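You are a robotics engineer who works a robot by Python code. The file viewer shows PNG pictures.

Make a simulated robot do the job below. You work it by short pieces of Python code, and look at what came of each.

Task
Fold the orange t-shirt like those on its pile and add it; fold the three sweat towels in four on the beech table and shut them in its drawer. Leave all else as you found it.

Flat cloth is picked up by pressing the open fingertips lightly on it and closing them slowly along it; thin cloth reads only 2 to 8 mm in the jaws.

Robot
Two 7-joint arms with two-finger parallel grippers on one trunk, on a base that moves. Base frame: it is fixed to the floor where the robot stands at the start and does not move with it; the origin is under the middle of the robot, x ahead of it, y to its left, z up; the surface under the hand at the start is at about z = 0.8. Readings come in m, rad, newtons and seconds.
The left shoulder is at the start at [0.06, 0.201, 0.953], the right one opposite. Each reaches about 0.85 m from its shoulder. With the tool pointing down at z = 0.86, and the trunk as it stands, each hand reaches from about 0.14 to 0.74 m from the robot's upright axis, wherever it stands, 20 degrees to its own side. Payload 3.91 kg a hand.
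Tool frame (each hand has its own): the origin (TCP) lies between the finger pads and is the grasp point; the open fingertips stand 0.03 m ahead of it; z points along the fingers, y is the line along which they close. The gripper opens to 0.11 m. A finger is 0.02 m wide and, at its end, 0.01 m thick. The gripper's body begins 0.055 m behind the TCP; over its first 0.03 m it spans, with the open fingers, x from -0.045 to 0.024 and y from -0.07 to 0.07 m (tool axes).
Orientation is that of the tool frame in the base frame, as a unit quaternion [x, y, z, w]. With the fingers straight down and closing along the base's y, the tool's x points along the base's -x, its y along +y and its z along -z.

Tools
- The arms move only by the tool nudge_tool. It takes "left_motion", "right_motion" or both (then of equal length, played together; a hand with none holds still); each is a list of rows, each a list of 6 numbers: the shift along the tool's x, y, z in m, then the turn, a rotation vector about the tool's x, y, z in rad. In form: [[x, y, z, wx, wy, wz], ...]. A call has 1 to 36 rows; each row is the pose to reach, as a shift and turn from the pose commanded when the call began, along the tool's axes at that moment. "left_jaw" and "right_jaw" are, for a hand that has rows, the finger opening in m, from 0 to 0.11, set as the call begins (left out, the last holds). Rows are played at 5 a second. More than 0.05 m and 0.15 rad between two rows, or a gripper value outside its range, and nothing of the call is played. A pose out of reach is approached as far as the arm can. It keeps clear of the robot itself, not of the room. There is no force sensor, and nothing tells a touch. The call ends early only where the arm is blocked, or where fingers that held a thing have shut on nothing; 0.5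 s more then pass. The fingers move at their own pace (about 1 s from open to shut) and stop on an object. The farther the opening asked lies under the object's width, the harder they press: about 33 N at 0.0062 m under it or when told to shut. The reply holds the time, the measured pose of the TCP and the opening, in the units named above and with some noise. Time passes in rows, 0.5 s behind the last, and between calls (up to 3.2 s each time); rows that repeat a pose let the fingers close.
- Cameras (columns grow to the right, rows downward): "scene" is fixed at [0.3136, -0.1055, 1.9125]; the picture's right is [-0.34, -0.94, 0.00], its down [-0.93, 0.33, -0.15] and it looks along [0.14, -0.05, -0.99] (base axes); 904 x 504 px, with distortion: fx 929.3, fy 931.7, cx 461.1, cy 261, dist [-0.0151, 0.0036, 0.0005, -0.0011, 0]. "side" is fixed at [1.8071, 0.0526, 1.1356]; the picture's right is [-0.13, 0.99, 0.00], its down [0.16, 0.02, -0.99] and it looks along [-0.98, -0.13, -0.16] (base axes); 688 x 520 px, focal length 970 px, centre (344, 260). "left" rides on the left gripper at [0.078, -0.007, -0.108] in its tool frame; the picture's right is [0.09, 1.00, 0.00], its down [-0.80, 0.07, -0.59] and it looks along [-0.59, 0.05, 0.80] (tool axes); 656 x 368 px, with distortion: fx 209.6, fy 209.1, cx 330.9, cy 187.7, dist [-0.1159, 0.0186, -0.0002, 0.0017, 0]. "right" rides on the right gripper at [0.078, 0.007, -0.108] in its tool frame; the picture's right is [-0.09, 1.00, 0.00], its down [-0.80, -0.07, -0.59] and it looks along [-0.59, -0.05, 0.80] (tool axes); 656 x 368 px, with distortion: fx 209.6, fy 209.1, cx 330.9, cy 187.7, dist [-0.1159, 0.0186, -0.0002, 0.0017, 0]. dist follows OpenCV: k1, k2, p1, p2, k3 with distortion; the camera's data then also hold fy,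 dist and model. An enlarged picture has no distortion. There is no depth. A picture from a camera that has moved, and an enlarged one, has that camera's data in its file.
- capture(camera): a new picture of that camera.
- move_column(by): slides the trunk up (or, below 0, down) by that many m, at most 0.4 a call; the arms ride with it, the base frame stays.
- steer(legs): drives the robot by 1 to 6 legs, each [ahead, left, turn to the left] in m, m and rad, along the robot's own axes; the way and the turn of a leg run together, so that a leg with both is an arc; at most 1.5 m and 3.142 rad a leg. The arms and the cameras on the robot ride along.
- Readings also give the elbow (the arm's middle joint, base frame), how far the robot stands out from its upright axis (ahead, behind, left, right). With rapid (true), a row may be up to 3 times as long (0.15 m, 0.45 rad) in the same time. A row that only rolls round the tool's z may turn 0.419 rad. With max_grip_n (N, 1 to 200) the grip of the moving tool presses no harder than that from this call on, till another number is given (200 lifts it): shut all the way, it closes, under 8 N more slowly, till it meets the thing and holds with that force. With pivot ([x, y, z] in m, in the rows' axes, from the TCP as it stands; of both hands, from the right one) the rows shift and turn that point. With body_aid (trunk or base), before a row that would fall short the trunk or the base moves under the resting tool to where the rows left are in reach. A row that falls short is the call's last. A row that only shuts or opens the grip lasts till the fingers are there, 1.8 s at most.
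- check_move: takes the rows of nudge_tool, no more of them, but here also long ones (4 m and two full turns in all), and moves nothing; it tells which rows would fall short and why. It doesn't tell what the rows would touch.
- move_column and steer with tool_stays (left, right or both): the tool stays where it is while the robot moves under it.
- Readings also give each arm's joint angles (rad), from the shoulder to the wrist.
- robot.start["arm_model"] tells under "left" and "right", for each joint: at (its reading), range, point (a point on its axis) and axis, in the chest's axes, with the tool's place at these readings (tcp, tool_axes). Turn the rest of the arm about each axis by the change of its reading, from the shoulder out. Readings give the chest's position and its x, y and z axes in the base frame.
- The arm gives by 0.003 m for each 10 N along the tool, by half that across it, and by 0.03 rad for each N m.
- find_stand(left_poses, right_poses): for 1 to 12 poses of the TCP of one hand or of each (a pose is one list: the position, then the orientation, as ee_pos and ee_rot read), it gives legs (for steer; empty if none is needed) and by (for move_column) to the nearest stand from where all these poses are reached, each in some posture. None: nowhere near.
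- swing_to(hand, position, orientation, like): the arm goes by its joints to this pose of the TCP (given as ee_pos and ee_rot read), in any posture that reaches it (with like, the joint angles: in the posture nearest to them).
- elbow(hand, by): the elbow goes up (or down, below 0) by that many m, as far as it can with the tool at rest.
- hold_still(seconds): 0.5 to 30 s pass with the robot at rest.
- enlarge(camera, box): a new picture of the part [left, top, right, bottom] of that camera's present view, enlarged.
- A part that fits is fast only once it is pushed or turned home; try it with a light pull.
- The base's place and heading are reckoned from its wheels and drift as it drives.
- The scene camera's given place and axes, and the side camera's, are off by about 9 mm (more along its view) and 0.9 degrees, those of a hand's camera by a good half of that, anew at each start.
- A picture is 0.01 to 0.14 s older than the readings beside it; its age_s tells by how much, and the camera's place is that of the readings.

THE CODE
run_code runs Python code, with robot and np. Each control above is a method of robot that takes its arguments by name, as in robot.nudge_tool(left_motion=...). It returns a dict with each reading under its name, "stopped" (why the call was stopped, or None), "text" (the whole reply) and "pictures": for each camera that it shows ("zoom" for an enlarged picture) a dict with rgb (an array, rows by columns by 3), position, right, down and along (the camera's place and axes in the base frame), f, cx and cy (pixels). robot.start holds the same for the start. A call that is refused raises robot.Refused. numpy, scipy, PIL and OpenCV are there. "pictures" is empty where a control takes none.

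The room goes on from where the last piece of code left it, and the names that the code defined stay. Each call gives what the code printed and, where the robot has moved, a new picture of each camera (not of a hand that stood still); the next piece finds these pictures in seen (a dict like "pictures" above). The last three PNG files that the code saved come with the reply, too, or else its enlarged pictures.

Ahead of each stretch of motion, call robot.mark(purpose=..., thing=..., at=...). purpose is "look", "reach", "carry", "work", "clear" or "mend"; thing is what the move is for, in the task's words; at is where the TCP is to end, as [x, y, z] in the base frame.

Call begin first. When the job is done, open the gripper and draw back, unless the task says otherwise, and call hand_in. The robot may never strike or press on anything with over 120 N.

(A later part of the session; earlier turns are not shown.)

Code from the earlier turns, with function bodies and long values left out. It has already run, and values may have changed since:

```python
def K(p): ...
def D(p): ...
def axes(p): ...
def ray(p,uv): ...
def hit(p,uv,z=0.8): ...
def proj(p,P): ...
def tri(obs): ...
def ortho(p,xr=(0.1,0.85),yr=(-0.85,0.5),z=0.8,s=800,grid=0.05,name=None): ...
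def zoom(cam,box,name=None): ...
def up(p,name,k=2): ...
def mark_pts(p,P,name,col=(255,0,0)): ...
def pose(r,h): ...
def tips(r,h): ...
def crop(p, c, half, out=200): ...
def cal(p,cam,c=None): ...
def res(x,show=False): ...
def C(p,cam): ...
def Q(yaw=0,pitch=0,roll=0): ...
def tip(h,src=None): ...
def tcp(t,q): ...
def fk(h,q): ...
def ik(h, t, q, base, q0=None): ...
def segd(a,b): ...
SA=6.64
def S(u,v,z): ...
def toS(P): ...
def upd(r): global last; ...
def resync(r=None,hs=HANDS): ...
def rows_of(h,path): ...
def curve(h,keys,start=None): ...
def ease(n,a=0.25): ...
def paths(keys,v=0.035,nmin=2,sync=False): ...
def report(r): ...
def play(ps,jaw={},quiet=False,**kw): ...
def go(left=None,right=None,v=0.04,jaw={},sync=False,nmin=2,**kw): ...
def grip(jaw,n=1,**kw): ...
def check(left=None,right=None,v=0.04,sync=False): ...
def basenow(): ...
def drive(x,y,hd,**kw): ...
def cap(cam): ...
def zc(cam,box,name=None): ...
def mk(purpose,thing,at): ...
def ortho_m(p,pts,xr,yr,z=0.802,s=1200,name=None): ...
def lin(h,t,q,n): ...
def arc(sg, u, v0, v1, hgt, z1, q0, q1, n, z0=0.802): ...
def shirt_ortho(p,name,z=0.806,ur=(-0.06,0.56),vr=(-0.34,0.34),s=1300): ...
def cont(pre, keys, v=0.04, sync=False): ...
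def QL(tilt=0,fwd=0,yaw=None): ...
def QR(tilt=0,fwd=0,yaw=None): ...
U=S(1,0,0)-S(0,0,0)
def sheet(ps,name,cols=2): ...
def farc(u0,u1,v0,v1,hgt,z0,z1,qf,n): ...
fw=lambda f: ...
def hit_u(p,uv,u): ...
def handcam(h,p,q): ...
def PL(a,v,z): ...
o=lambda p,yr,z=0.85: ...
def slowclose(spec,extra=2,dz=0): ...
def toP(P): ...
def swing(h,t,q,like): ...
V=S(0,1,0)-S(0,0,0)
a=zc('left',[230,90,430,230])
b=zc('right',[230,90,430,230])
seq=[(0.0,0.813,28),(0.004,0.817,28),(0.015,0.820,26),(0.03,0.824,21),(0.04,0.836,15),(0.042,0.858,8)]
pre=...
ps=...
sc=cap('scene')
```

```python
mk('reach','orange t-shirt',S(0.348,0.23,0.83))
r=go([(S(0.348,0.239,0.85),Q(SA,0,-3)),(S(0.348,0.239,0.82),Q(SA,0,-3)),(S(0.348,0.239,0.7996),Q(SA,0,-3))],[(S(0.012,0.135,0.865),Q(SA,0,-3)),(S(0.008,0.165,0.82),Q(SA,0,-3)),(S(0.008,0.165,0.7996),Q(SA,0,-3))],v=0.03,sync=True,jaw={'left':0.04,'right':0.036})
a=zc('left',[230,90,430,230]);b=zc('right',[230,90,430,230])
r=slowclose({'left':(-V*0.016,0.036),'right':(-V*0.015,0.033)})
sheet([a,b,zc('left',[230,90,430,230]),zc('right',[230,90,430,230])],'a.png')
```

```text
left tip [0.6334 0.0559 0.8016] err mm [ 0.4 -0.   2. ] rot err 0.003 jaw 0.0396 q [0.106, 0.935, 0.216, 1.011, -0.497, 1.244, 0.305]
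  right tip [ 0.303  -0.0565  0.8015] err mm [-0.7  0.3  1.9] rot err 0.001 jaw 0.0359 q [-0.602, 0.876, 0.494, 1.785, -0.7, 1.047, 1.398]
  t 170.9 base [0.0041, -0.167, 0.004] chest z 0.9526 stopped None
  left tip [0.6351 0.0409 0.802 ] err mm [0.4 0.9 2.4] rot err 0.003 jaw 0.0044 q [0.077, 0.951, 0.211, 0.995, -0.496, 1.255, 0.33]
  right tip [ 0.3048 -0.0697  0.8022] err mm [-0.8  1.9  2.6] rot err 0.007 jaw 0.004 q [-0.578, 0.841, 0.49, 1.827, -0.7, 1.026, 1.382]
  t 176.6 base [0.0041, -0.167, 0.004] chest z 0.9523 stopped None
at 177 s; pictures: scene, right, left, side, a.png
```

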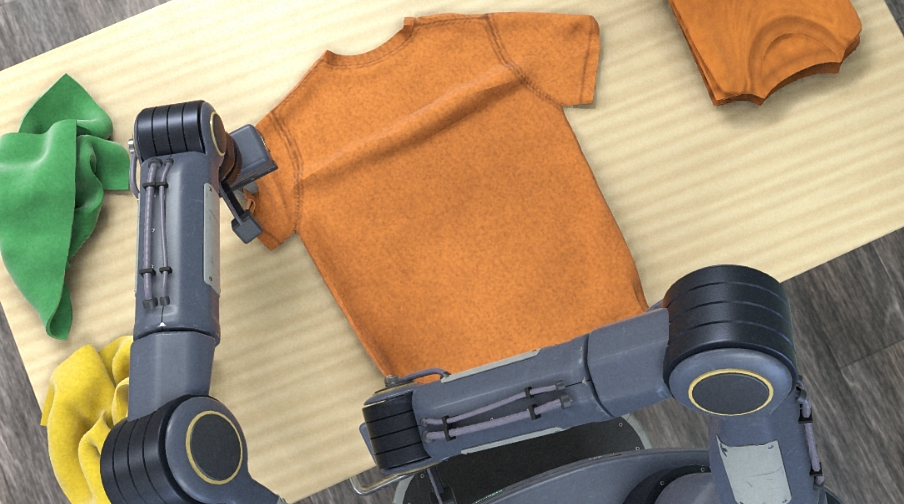

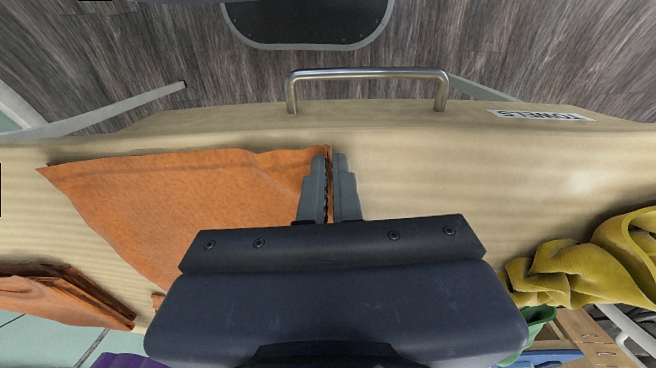

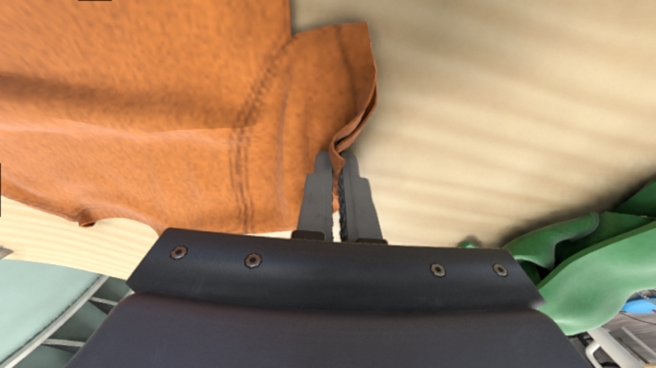

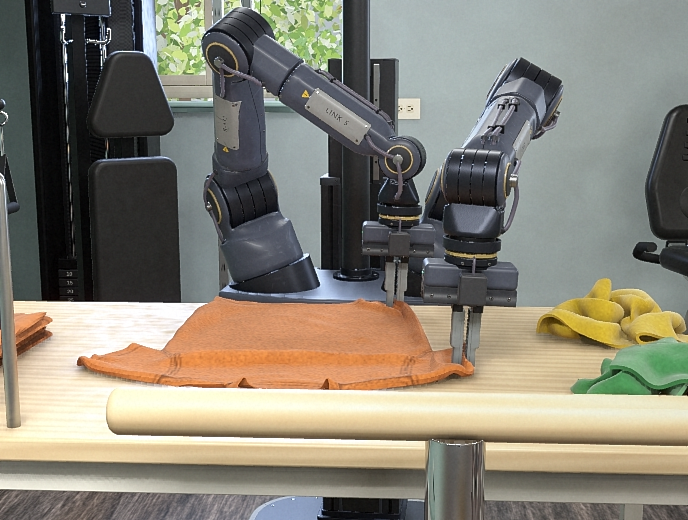

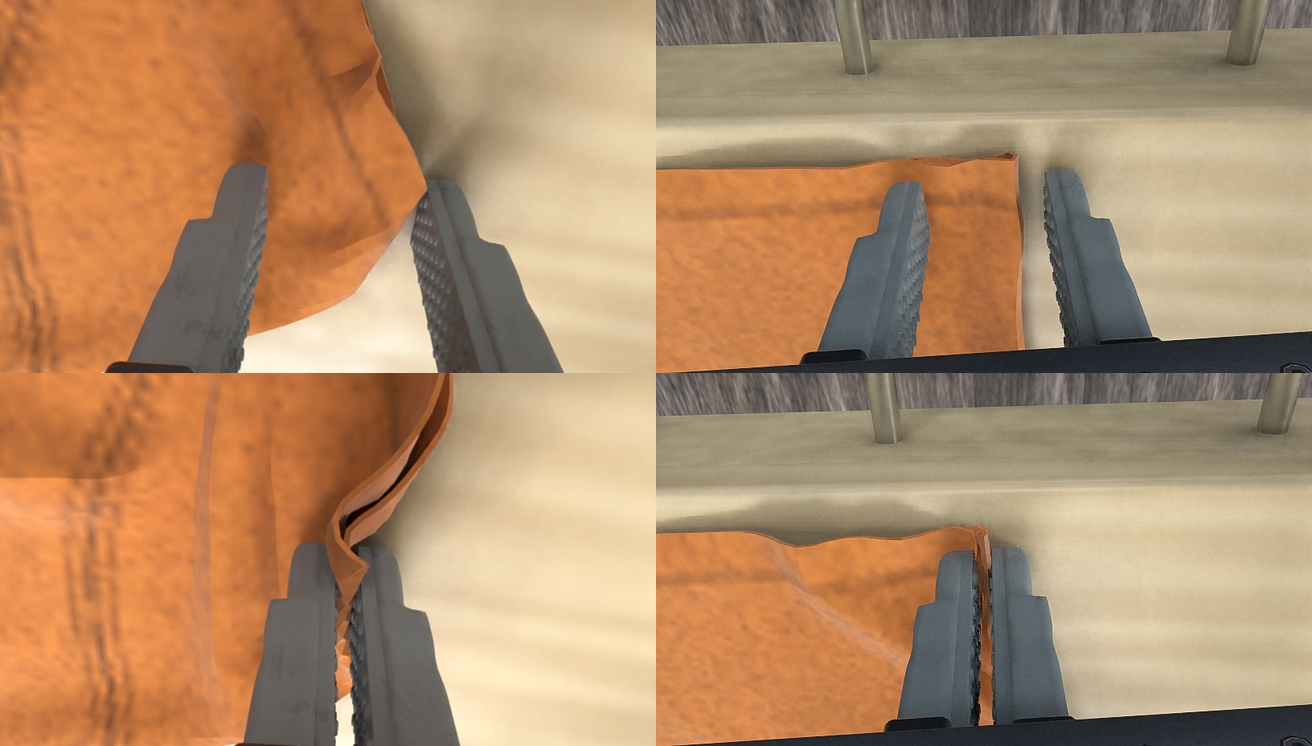

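```python
mk('work','orange t-shirt',S(0.35,0.02,0.85))
pL=arc(1,0.350,0.223,0.020,0.092,0.822,(SA,0,-3),(SA,14,28),16)
pR=arc(1,0.008,0.150,0.070,0.034,0.819,(SA,0,-3),(SA,0,40),16)
t=robot.check_move(left_motion=rows_of('left',pL),right_motion=rows_of('right',pR))['text'];print(t)
if t.startswith('every'):
    r=play({'left':pL,'right':pR},{'left':0,'right':0},max_grip_n=20)
    sc=cap('scene');shirt_ortho(sc,'a.png');p=zc('right',[270,95,400,168],'b.png')
```

```text
every row is in reach
  left tip [ 0.6598 -0.1623  0.8226] err mm [-0.5 -0.9  0.6] rot err 0.004 jaw 0.004 q [-0.531, 1.433, -0.049, 0.414, -0.78, 1.613, 0.756]
  right tip [ 0.3143 -0.1517  0.8194] err mm [-0.3 -0.5  0.4] rot err 0.003 jaw 0.0033 q [0.463, 0.653, 0.92, 2.274, -0.391, 0.415, 0.588]
  t 181.1 base [0.0041, -0.167, 0.004] chest z 0.9529 stopped None
at 181 s; pictures: scene, right, left, side, a.png, b.png
```

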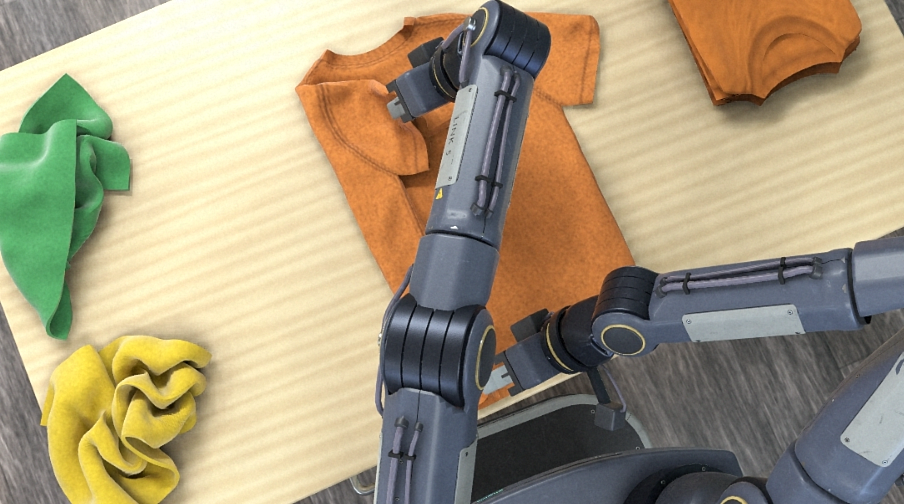

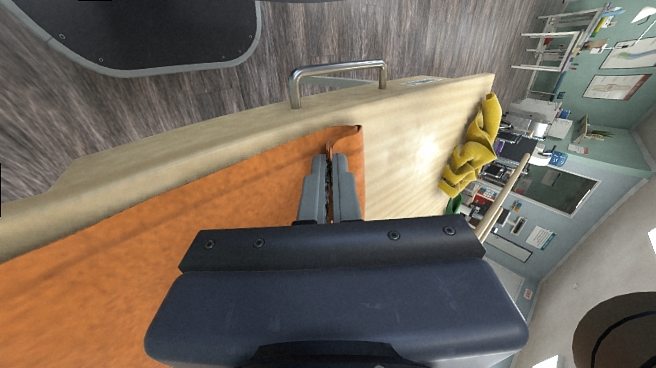

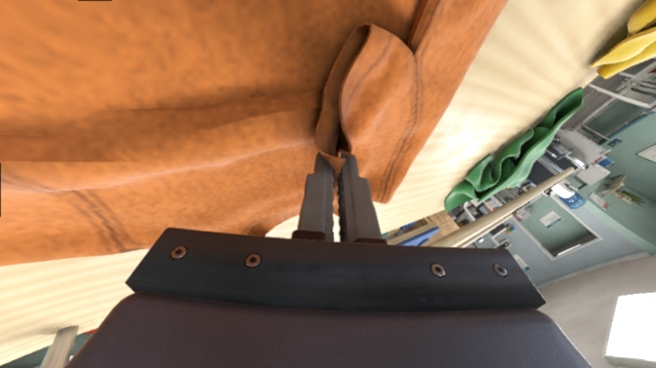

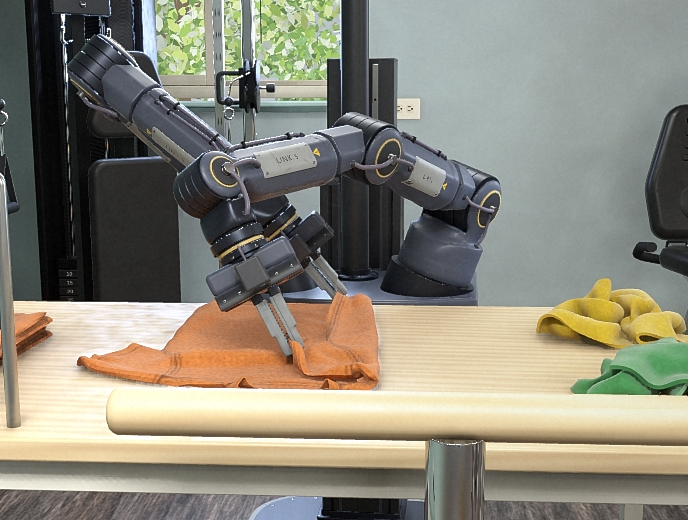

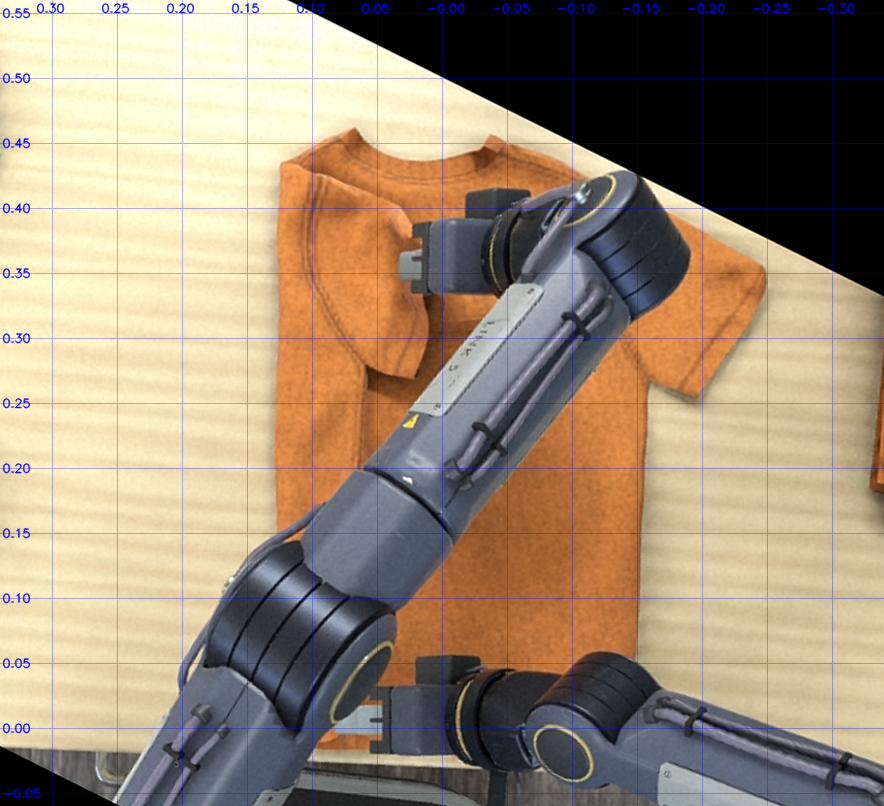

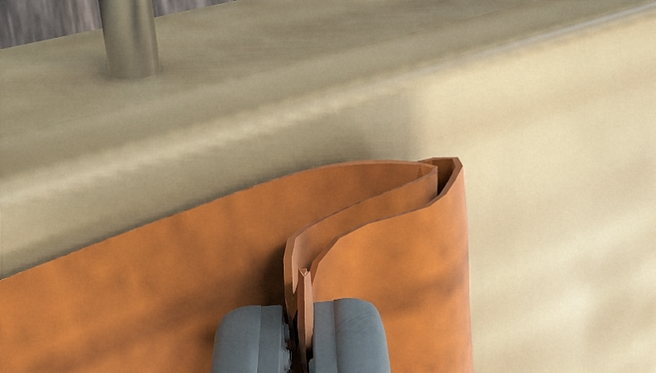

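```python
print('hem fold',toS(hit(p,[(463,165)],0.808)))
mk('work','orange t-shirt',S(0.35,-0.004,0.85))
r=go([(S(0.350,0.006,0.826),Q(SA,17,26)),(S(0.350,-0.004,0.822),Q(SA,19,25))],[(S(0.008,0.06,0.821),Q(SA,0,40)),(S(0.008,0.054,0.819),Q(SA,0,40))],v=0.01,sync=True,quiet=True)
mk('clear','orange t-shirt',(0.45,-0.15,0.95))
pL=[(S(0.35,v,z),Q(SA,19,f)) for v,z,f in[(-0.004,0.824,25),(-0.008,0.828,24),(-0.02,0.831,21),(-0.036,0.838,17),(-0.048,0.858,13)]]
pR=[(S(0.008,v,z),Q(SA,0,f)) for v,z,f in[(0.054,0.821,40),(0.049,0.827,40),(0.035,0.831,40),(0.015,0.837,38),(-0.005,0.855,34)]]
ps=cont({'left':pL,'right':pR},{'left':[((0.62,-0.18,0.91),Q(5,15,5)),((0.50,-0.13,0.92),Q(0,5,0)),((0.33,-0.19,0.90),Q(-4,0,0))],'right':[((0.36,-0.30,0.91),Q(5,0,18)),((0.48,-0.38,0.92),Q(0,0,5)),((0.59,-0.36,0.90),Q(-4,0,0))]},sync=True)
r=play(ps,{'left':0.036,'right':0.036},max_grip_n=200,quiet=True)
mk('reach','orange t-shirt',S(0.34,-0.22,0.93))
drive(0.045,-0.325,0.19)
sc=cap('scene');shirt_ortho(sc,'a.png')
shirt_ortho(cap('right'),'b.png',z=0.806,ur=(0.22,0.5),vr=(-0.3,0.15),s=2000);shirt_ortho(cap('left'),'c.png',z=0.804,ur=(-0.06,0.12),vr=(-0.22,0.22),s=2000)
```

```text
hem fold [[-0.0065  0.1181]]
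  left tip [ 0.3708 -0.2941  0.899 ] err mm [0. 0. 0.] rot err 0.000 jaw 0.0361 q [-0.515, 0.469, 0.377, 1.866, -0.431, 1.155, 1.042]
  right tip [ 0.6574 -0.413   0.8989] err mm [0. 0. 0.] rot err 0.000 jaw 0.0363 q [0.262, 0.841, 0.806, 1.127, -0.89, 1.548, 0.567]
  t 189.4 base [0.0506, -0.3345, 0.192] chest z 0.9524 stopped None
at 189 s; pictures: scene, right, left, side, a.png, b.png, c.png
```

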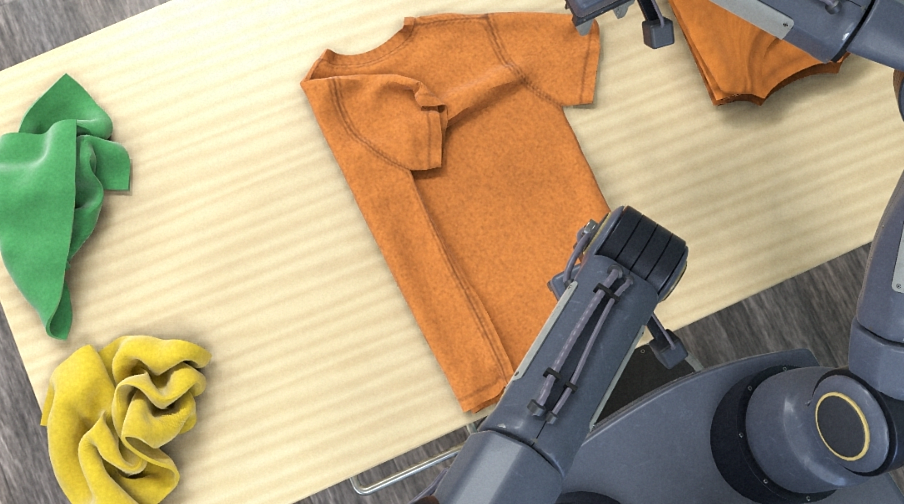

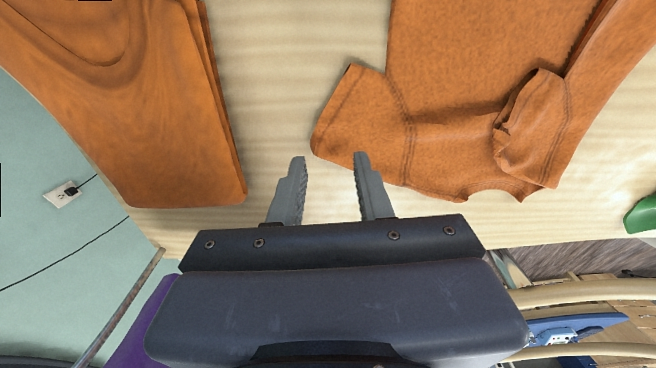

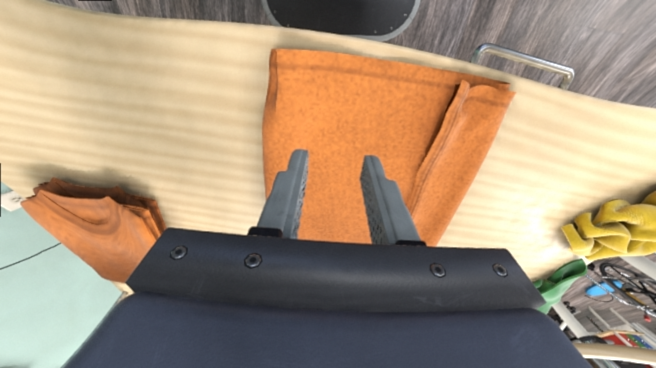

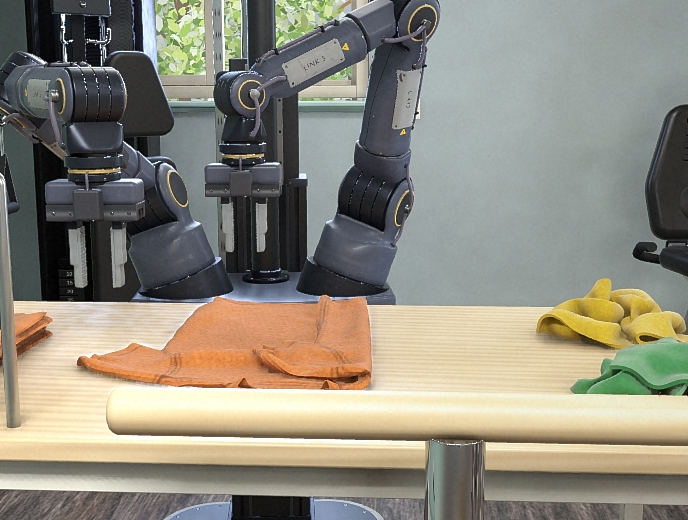

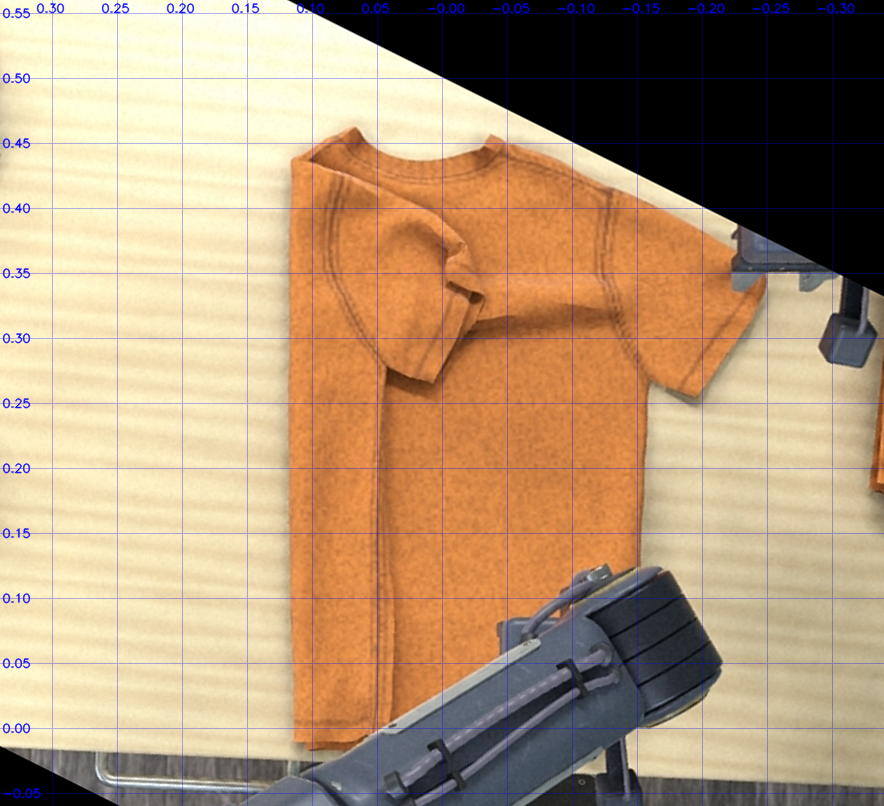

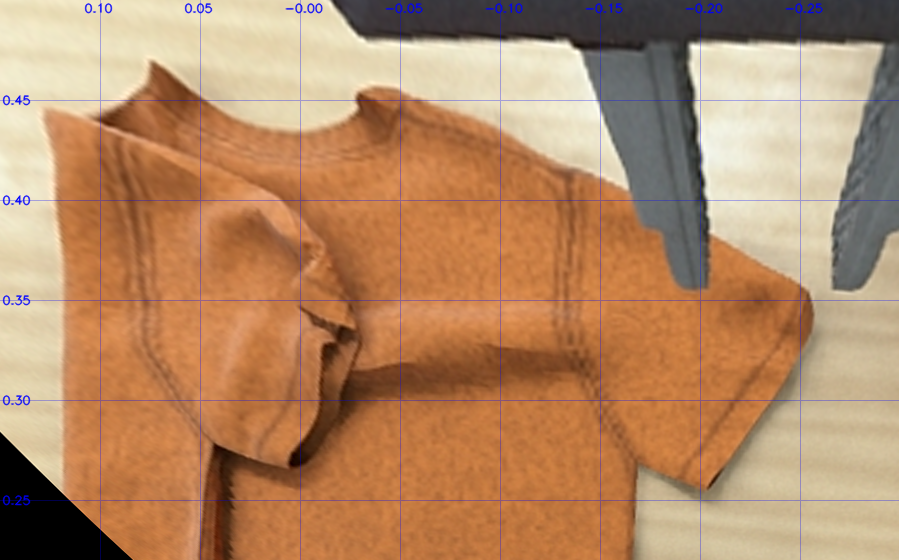

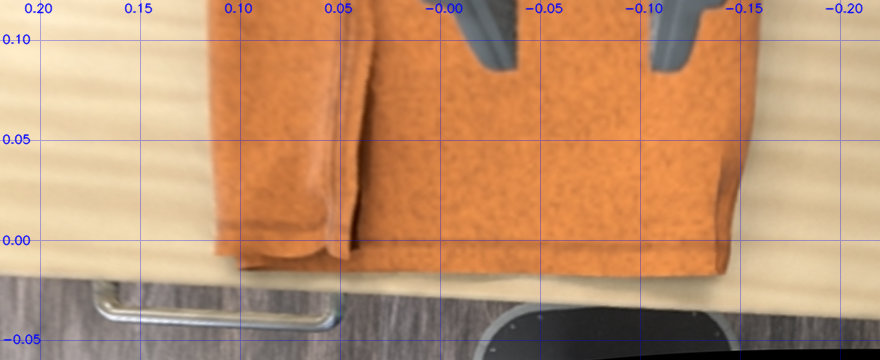

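```python
mk('reach','orange t-shirt',S(0.338,-0.23,0.83))
r=go([(S(0.004,-0.125,0.85),Q(SA,0,3)),(S(0.001,-0.132,0.825),Q(SA,0,3)),(S(0.001,-0.132,0.7996),Q(SA,0,3))],[(S(0.338,-0.238,0.85),Q(SA,0,3)),(S(0.338,-0.239,0.825),Q(SA,0,3)),(S(0.338,-0.239,0.7996),Q(SA,0,3))],v=0.025,sync=True,jaw={'left':0.031,'right':0.04})
a=zc('left',[230,90,430,230]);b=zc('right',[230,90,430,230])
r=slowclose({'left':(V*0.012,0.028),'right':(V*0.016,0.036)})
sheet([a,b,zc('left',[230,90,430,230]),zc('right',[230,90,430,230])],'a.png')
sc=cap('scene');shirt_ortho(sc,'b.png')
```

```text
left tip [ 0.3308 -0.3528  0.8025] err mm [-0.4 -0.2  2.9] rot err 0.002 jaw 0.0312 q [-0.716, 0.726, 0.309, 1.96, -0.553, 0.911, 1.346]
  right tip [ 0.6783 -0.4201  0.8017] err mm [ 0.1 -0.1  2.1] rot err 0.001 jaw 0.0403 q [0.347, 0.986, 0.764, 1.157, -0.941, 1.356, 0.539]
  t 191.0 base [0.0505, -0.3344, 0.192] chest z 0.953 stopped None
  left tip [ 0.3299 -0.3425  0.803 ] err mm [ 0.1 -1.6  3.4] rot err 0.006 jaw 0.007 q [-0.696, 0.7, 0.304, 1.99, -0.553, 0.895, 1.326]
  right tip [ 0.6764 -0.405   0.8021] err mm [ 0.  -1.1  2.4] rot err 0.006 jaw 0.0042 q [0.316, 0.993, 0.757, 1.154, -0.935, 1.351, 0.565]
  t 197.2 base [0.0505, -0.3344, 0.192] chest z 0.9527 stopped None
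at 197 s; pictures: scene, right, left, side, a.png, b.png
```

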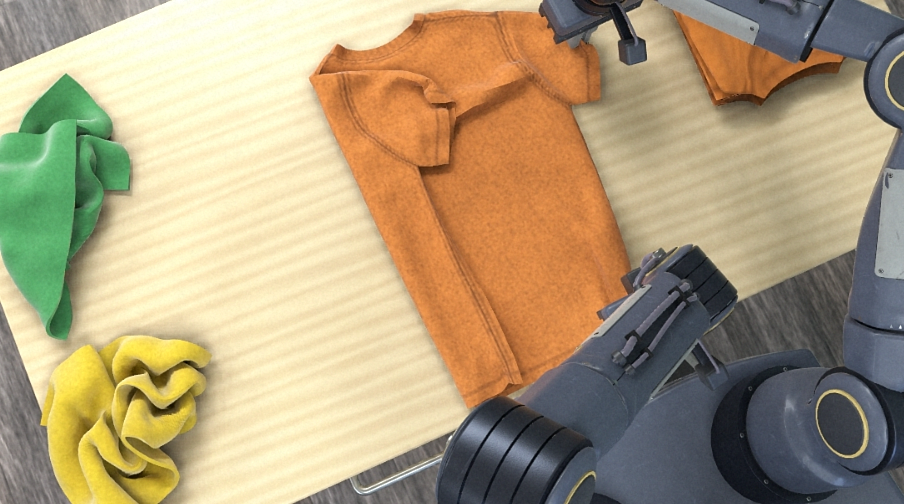

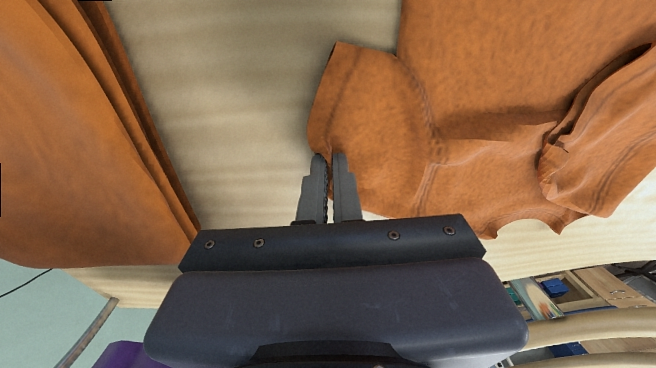

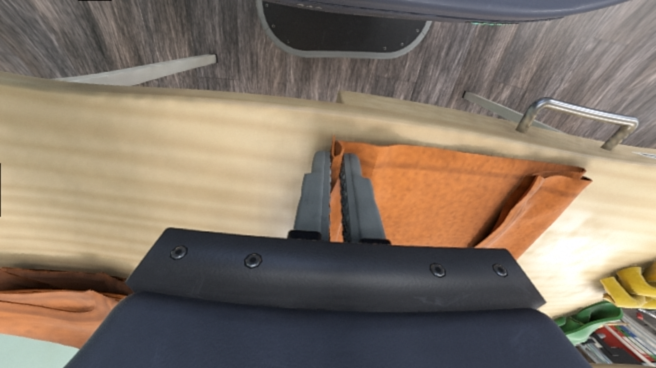

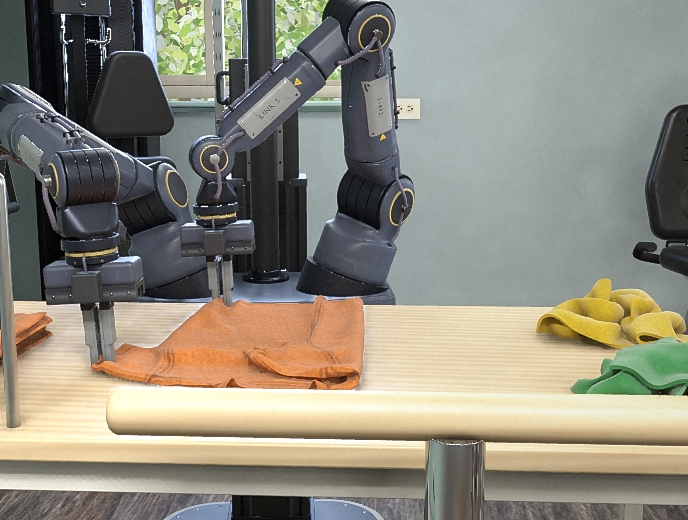

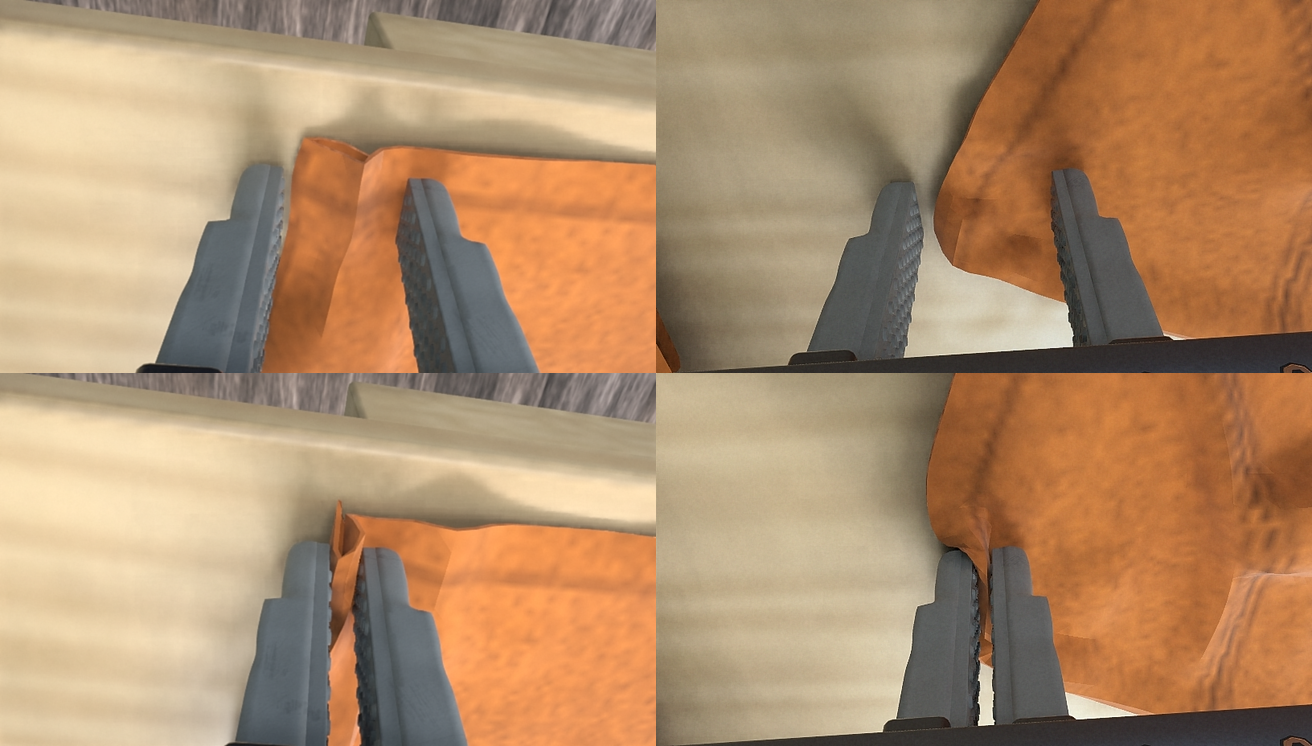

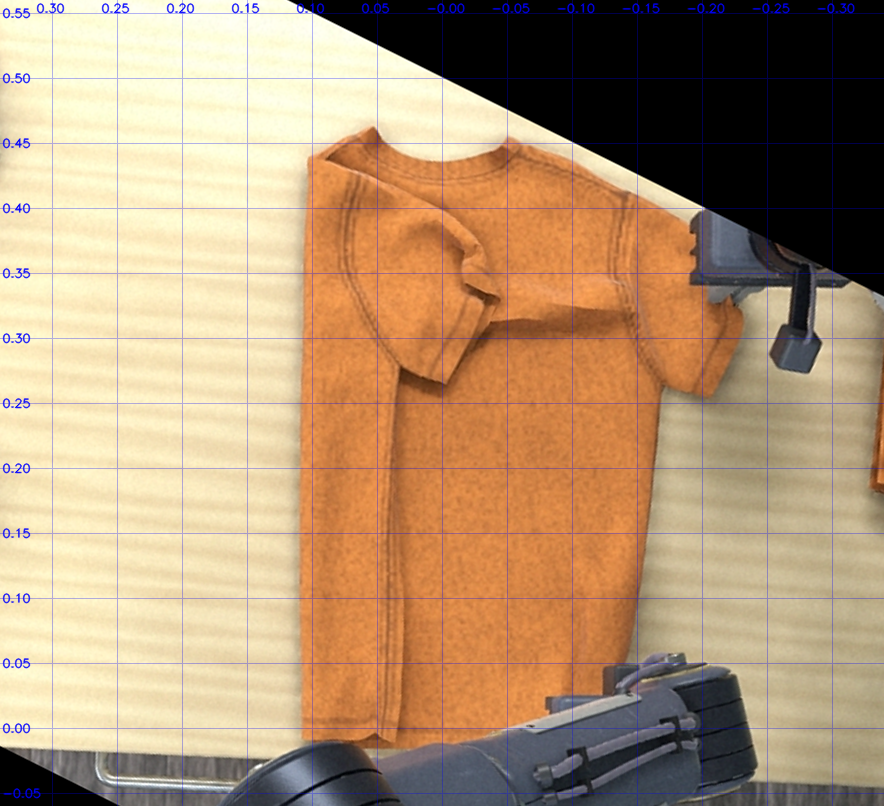

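```python
mk('work','orange t-shirt',S(0.34,-0.006,0.86))
pR=arc(-1,0.340,0.223,0.006,0.098,0.832,(SA,0,3),(SA,14,-26),16)
pL=arc(-1,0.001,0.120,0.064,0.022,0.819,(SA,0,3),(SA,0,-42),16)
t=robot.check_move(left_motion=rows_of('left',pL),right_motion=rows_of('right',pR))['text'];print(t)
if t.startswith('every'):
    r=play({'left':pL,'right':pR},{'left':0,'right':0},max_grip_n=20)
    sc=cap('scene');shirt_ortho(sc,'a.png');p=zc('left',[270,95,400,168],'b.png')
```

```text
every row is in reach
  left tip [ 0.3232 -0.2846  0.8198] err mm [0.1 0.6 0.7] rot err 0.005 jaw 0.0033 q [0.48, 0.524, 0.855, 2.403, -0.026, 0.312, 0.248]
  right tip [ 0.653  -0.1885  0.8324] err mm [-0.2 -0.2  0.4] rot err 0.003 jaw 0.0035 q [-0.457, 1.363, 0.483, 0.614, -1.227, 1.686, 0.927]
  t 201.5 base [0.0505, -0.3344, 0.192] chest z 0.9515 stopped None
at 202 s; pictures: scene, right, left, side, a.png, b.png
```

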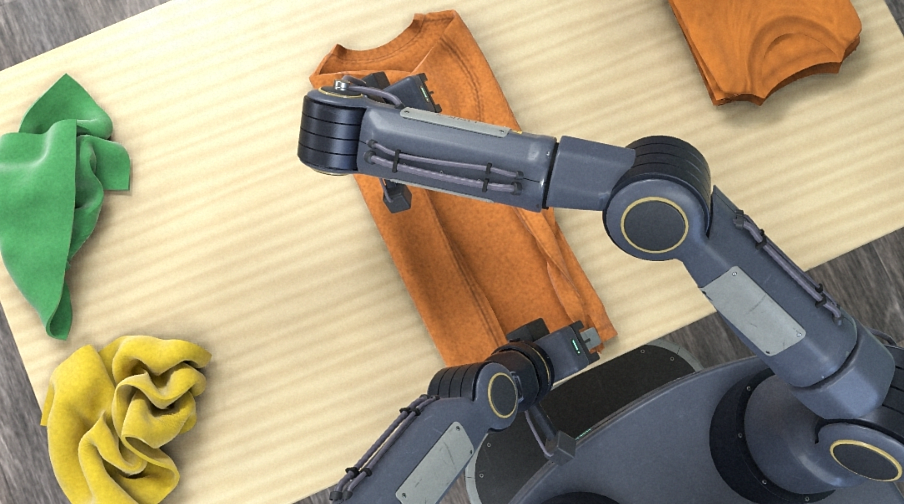

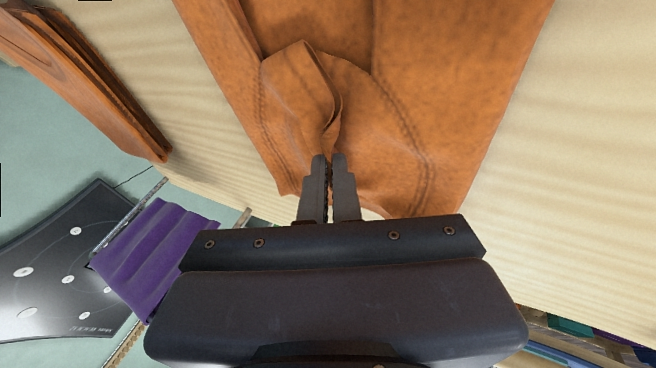

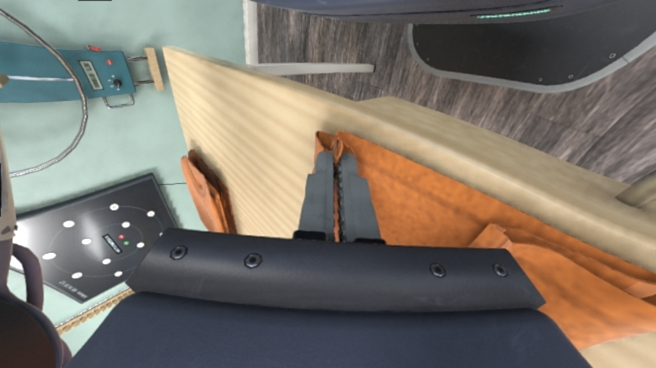

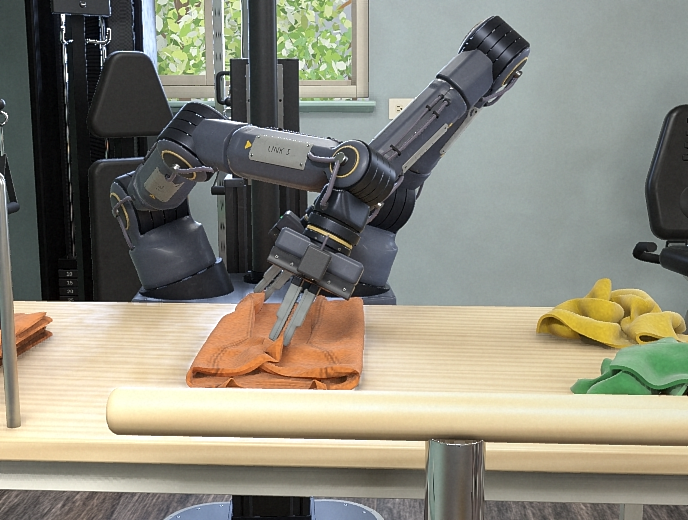

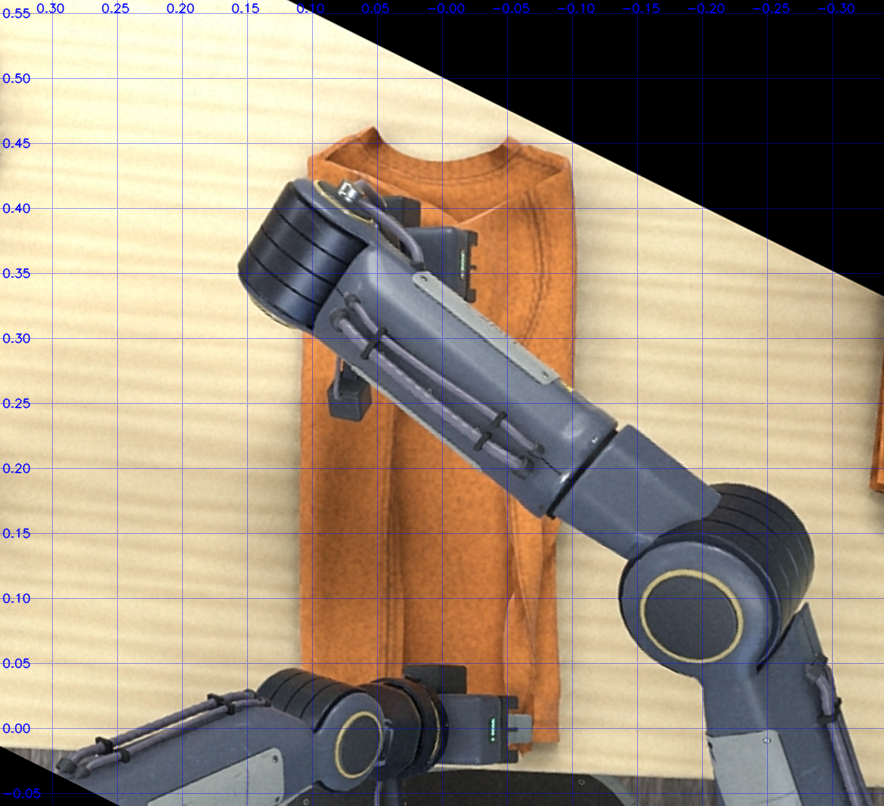

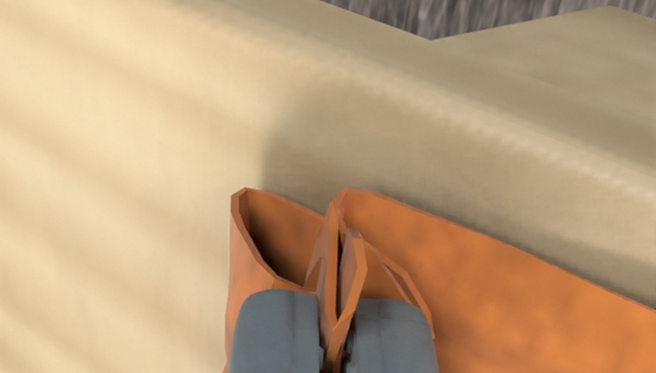

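```python
mk('clear','orange t-shirt',S(0.005,0.062,0.89))
r=go([(S(0.001,-0.058,0.819),Q(SA,0,-42))],[(S(0.34,0.005,0.831),Q(SA,16,-25))],v=0.008,sync=True,quiet=True)
pR=[(S(0.34,v,z),Q(SA,16,-f)) for v,z,f in[(0.005,0.833,25),(0.011,0.837,24),(0.025,0.840,21),(0.041,0.847,17),(0.05,0.868,13)]]
pL=[(S(0.001,v,z),Q(SA,0,-f)) for v,z,f in[(-0.057,0.821,42),(-0.049,0.826,41),(-0.035,0.829,40),(-0.017,0.833,38),(0.003,0.852,34)]]
ps=cont({'left':pL,'right':pR},{'left':[(S(0.012,0.06,0.895),Q(SA-30,4,-18)),(S(0.012,0.075,0.90),Q(SA-65,8,-3)),(S(0.006,0.066,0.86),QL(10,3))],
 'right':[(S(0.27,0.0,0.92),Q(SA+25,12,-5)),(S(0.13,-0.07,0.92),Q(SA+62,10,-3)),(S(0.006,-0.062,0.86),QR(10,3))]},sync=True)
r=play(ps,{'left':0.036,'right':0.036},max_grip_n=200)
sc=cap('scene');shirt_ortho(sc,'a.png')
shirt_ortho(cap('left'),'b.png',z=0.808,ur=(-0.08,0.2),vr=(-0.15,0.15),s=1800);shirt_ortho(cap('right'),'c.png',z=0.808,ur=(-0.08,0.2),vr=(-0.15,0.15),s=1800)
```

```text
left tip [ 0.3129 -0.1552  0.8611] err mm [-0.2  0.4  1.1] rot err 0.006 jaw 0.0363 q [0.888, 0.106, 1.29, 2.313, -0.361, 0.862, -0.998]
  right tip [ 0.3278 -0.2827  0.8603] err mm [-0.2 -0.2  0.3] rot err 0.003 jaw 0.0356 q [0.244, 0.658, 1.276, 2.206, -0.909, 1.089, 0.089]
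  t 207.6 base [0.0505, -0.3344, 0.192] chest z 0.9525 stopped None
at 208 s; pictures: scene, right, left, side, a.png, b.png, c.png
```

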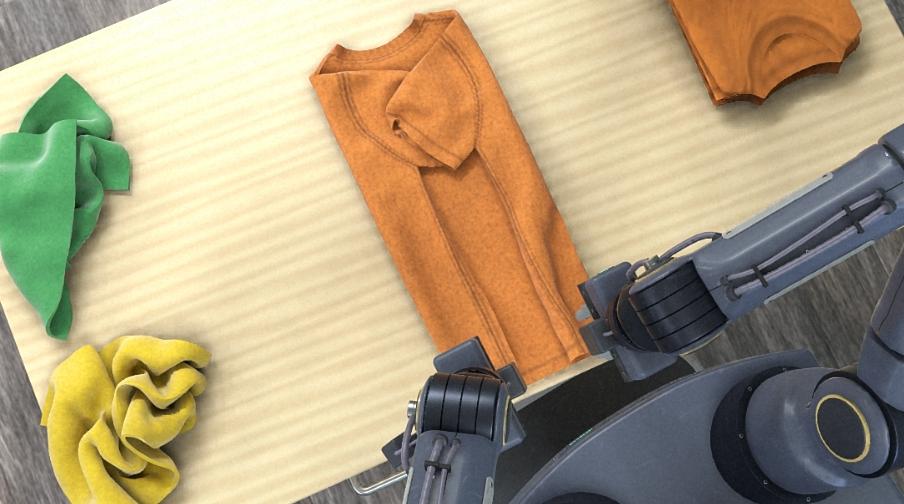

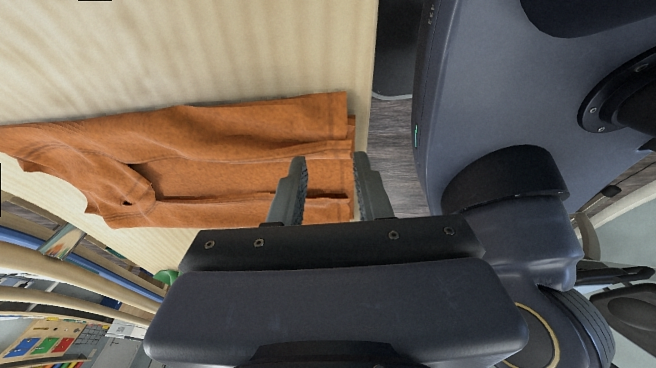

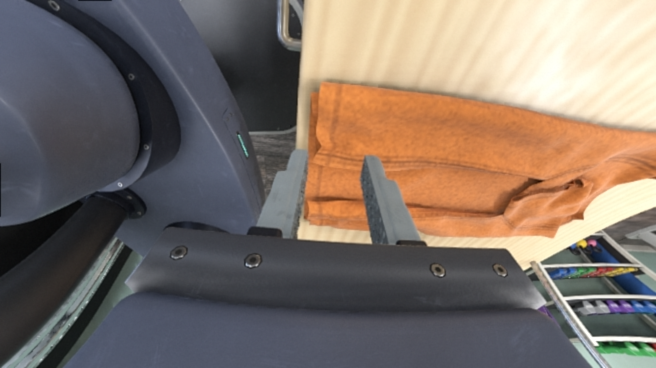

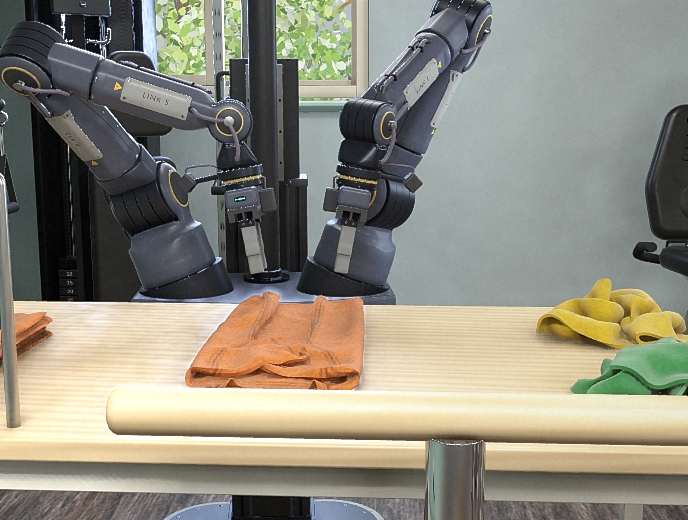

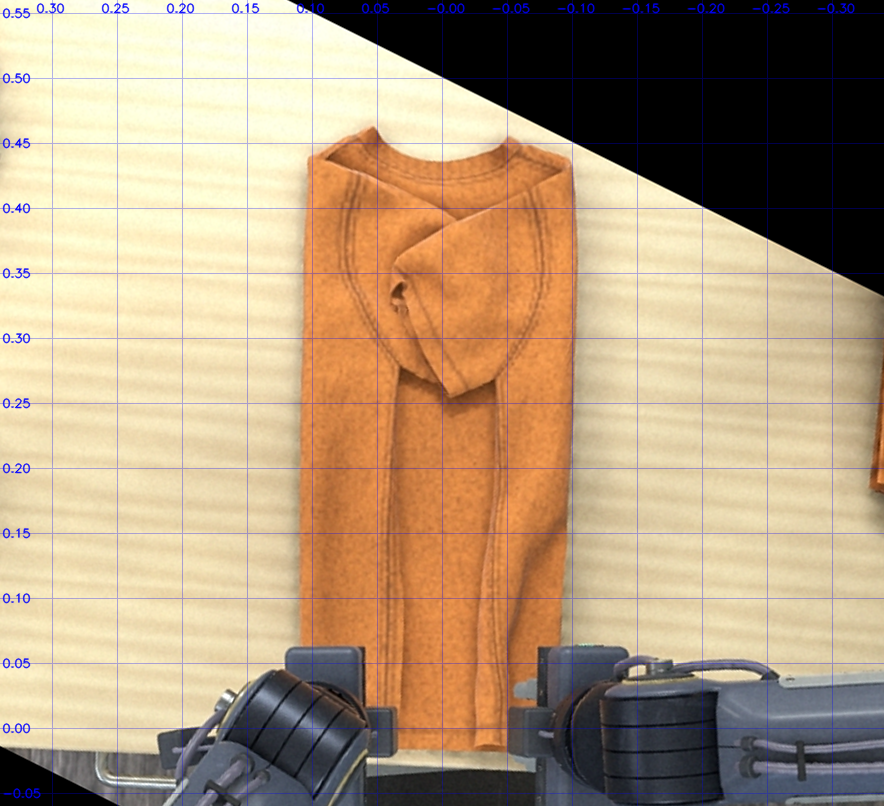

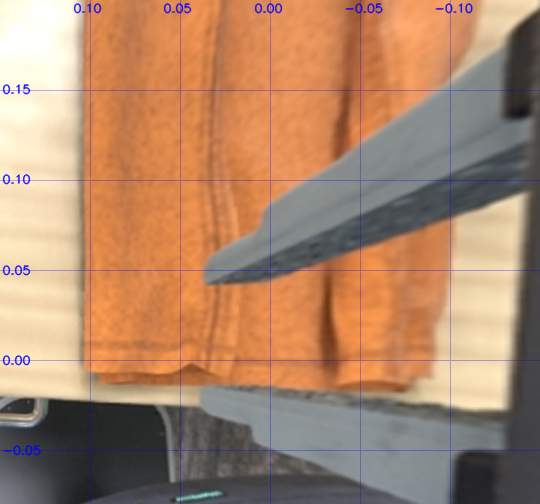

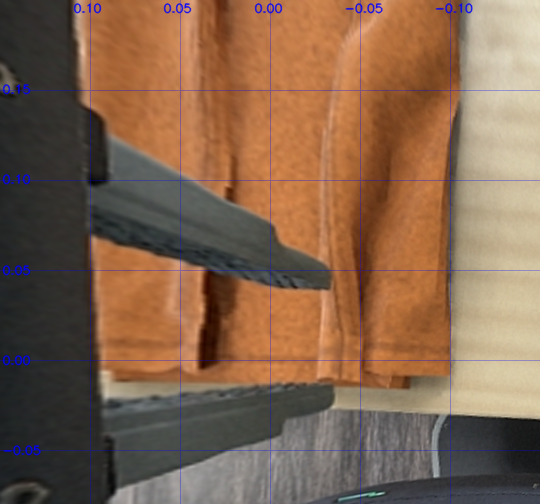

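```python
mk('reach','orange t-shirt',S(0.018,0.062,0.83))
r=go([(S(0.003,0.062,0.825),QL(10,5)),(S(0.003,0.062,0.802),QL(10,5))],[(S(0.002,-0.062,0.825),QR(10,5)),(S(0.002,-0.062,0.802),QR(10,5))],v=0.016,sync=True,jaw={'left':0.04,'right':0.04},max_grip_n=7)
a=zc('left',[230,90,430,230]);b=zc('right',[230,90,430,230])
r=slowclose({'left':(U*0.016,0.034),'right':(U*0.016,0.034)})
sheet([a,b,zc('left',[230,90,430,230]),zc('right',[230,90,430,230])],'a.png')
sc=cap('scene');shirt_ortho(sc,'b.png')
```

```text
left tip [ 0.3107 -0.1596  0.804 ] err mm [0.  0.2 2. ] rot err 0.006 jaw 0.04 q [0.632, 0.316, 1.03, 2.431, -0.763, 0.686, -0.644]
  right tip [ 0.3236 -0.283   0.8041] err mm [-0.3  0.1  2.1] rot err 0.004 jaw 0.0396 q [0.145, 0.742, 1.089, 2.309, -1.145, 0.953, 0.274]
  t 209.0 base [0.0505, -0.3344, 0.192] chest z 0.9529 stopped None
  left tip [ 0.3259 -0.1578  0.8048] err mm [-0.9  0.1  2.8] rot err 0.005 jaw 0.0044 q [0.604, 0.349, 1.002, 2.384, -0.784, 0.712, -0.639]
  right tip [ 0.3386 -0.2806  0.8047] err mm [-1.3  0.6  2.7] rot err 0.004 jaw 0.0106 q [0.173, 0.757, 1.091, 2.271, -1.15, 0.974, 0.222]
  t 214.2 base [0.0505, -0.3344, 0.192] chest z 0.9519 stopped None
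at 214 s; pictures: scene, right, left, side, a.png, b.png
```

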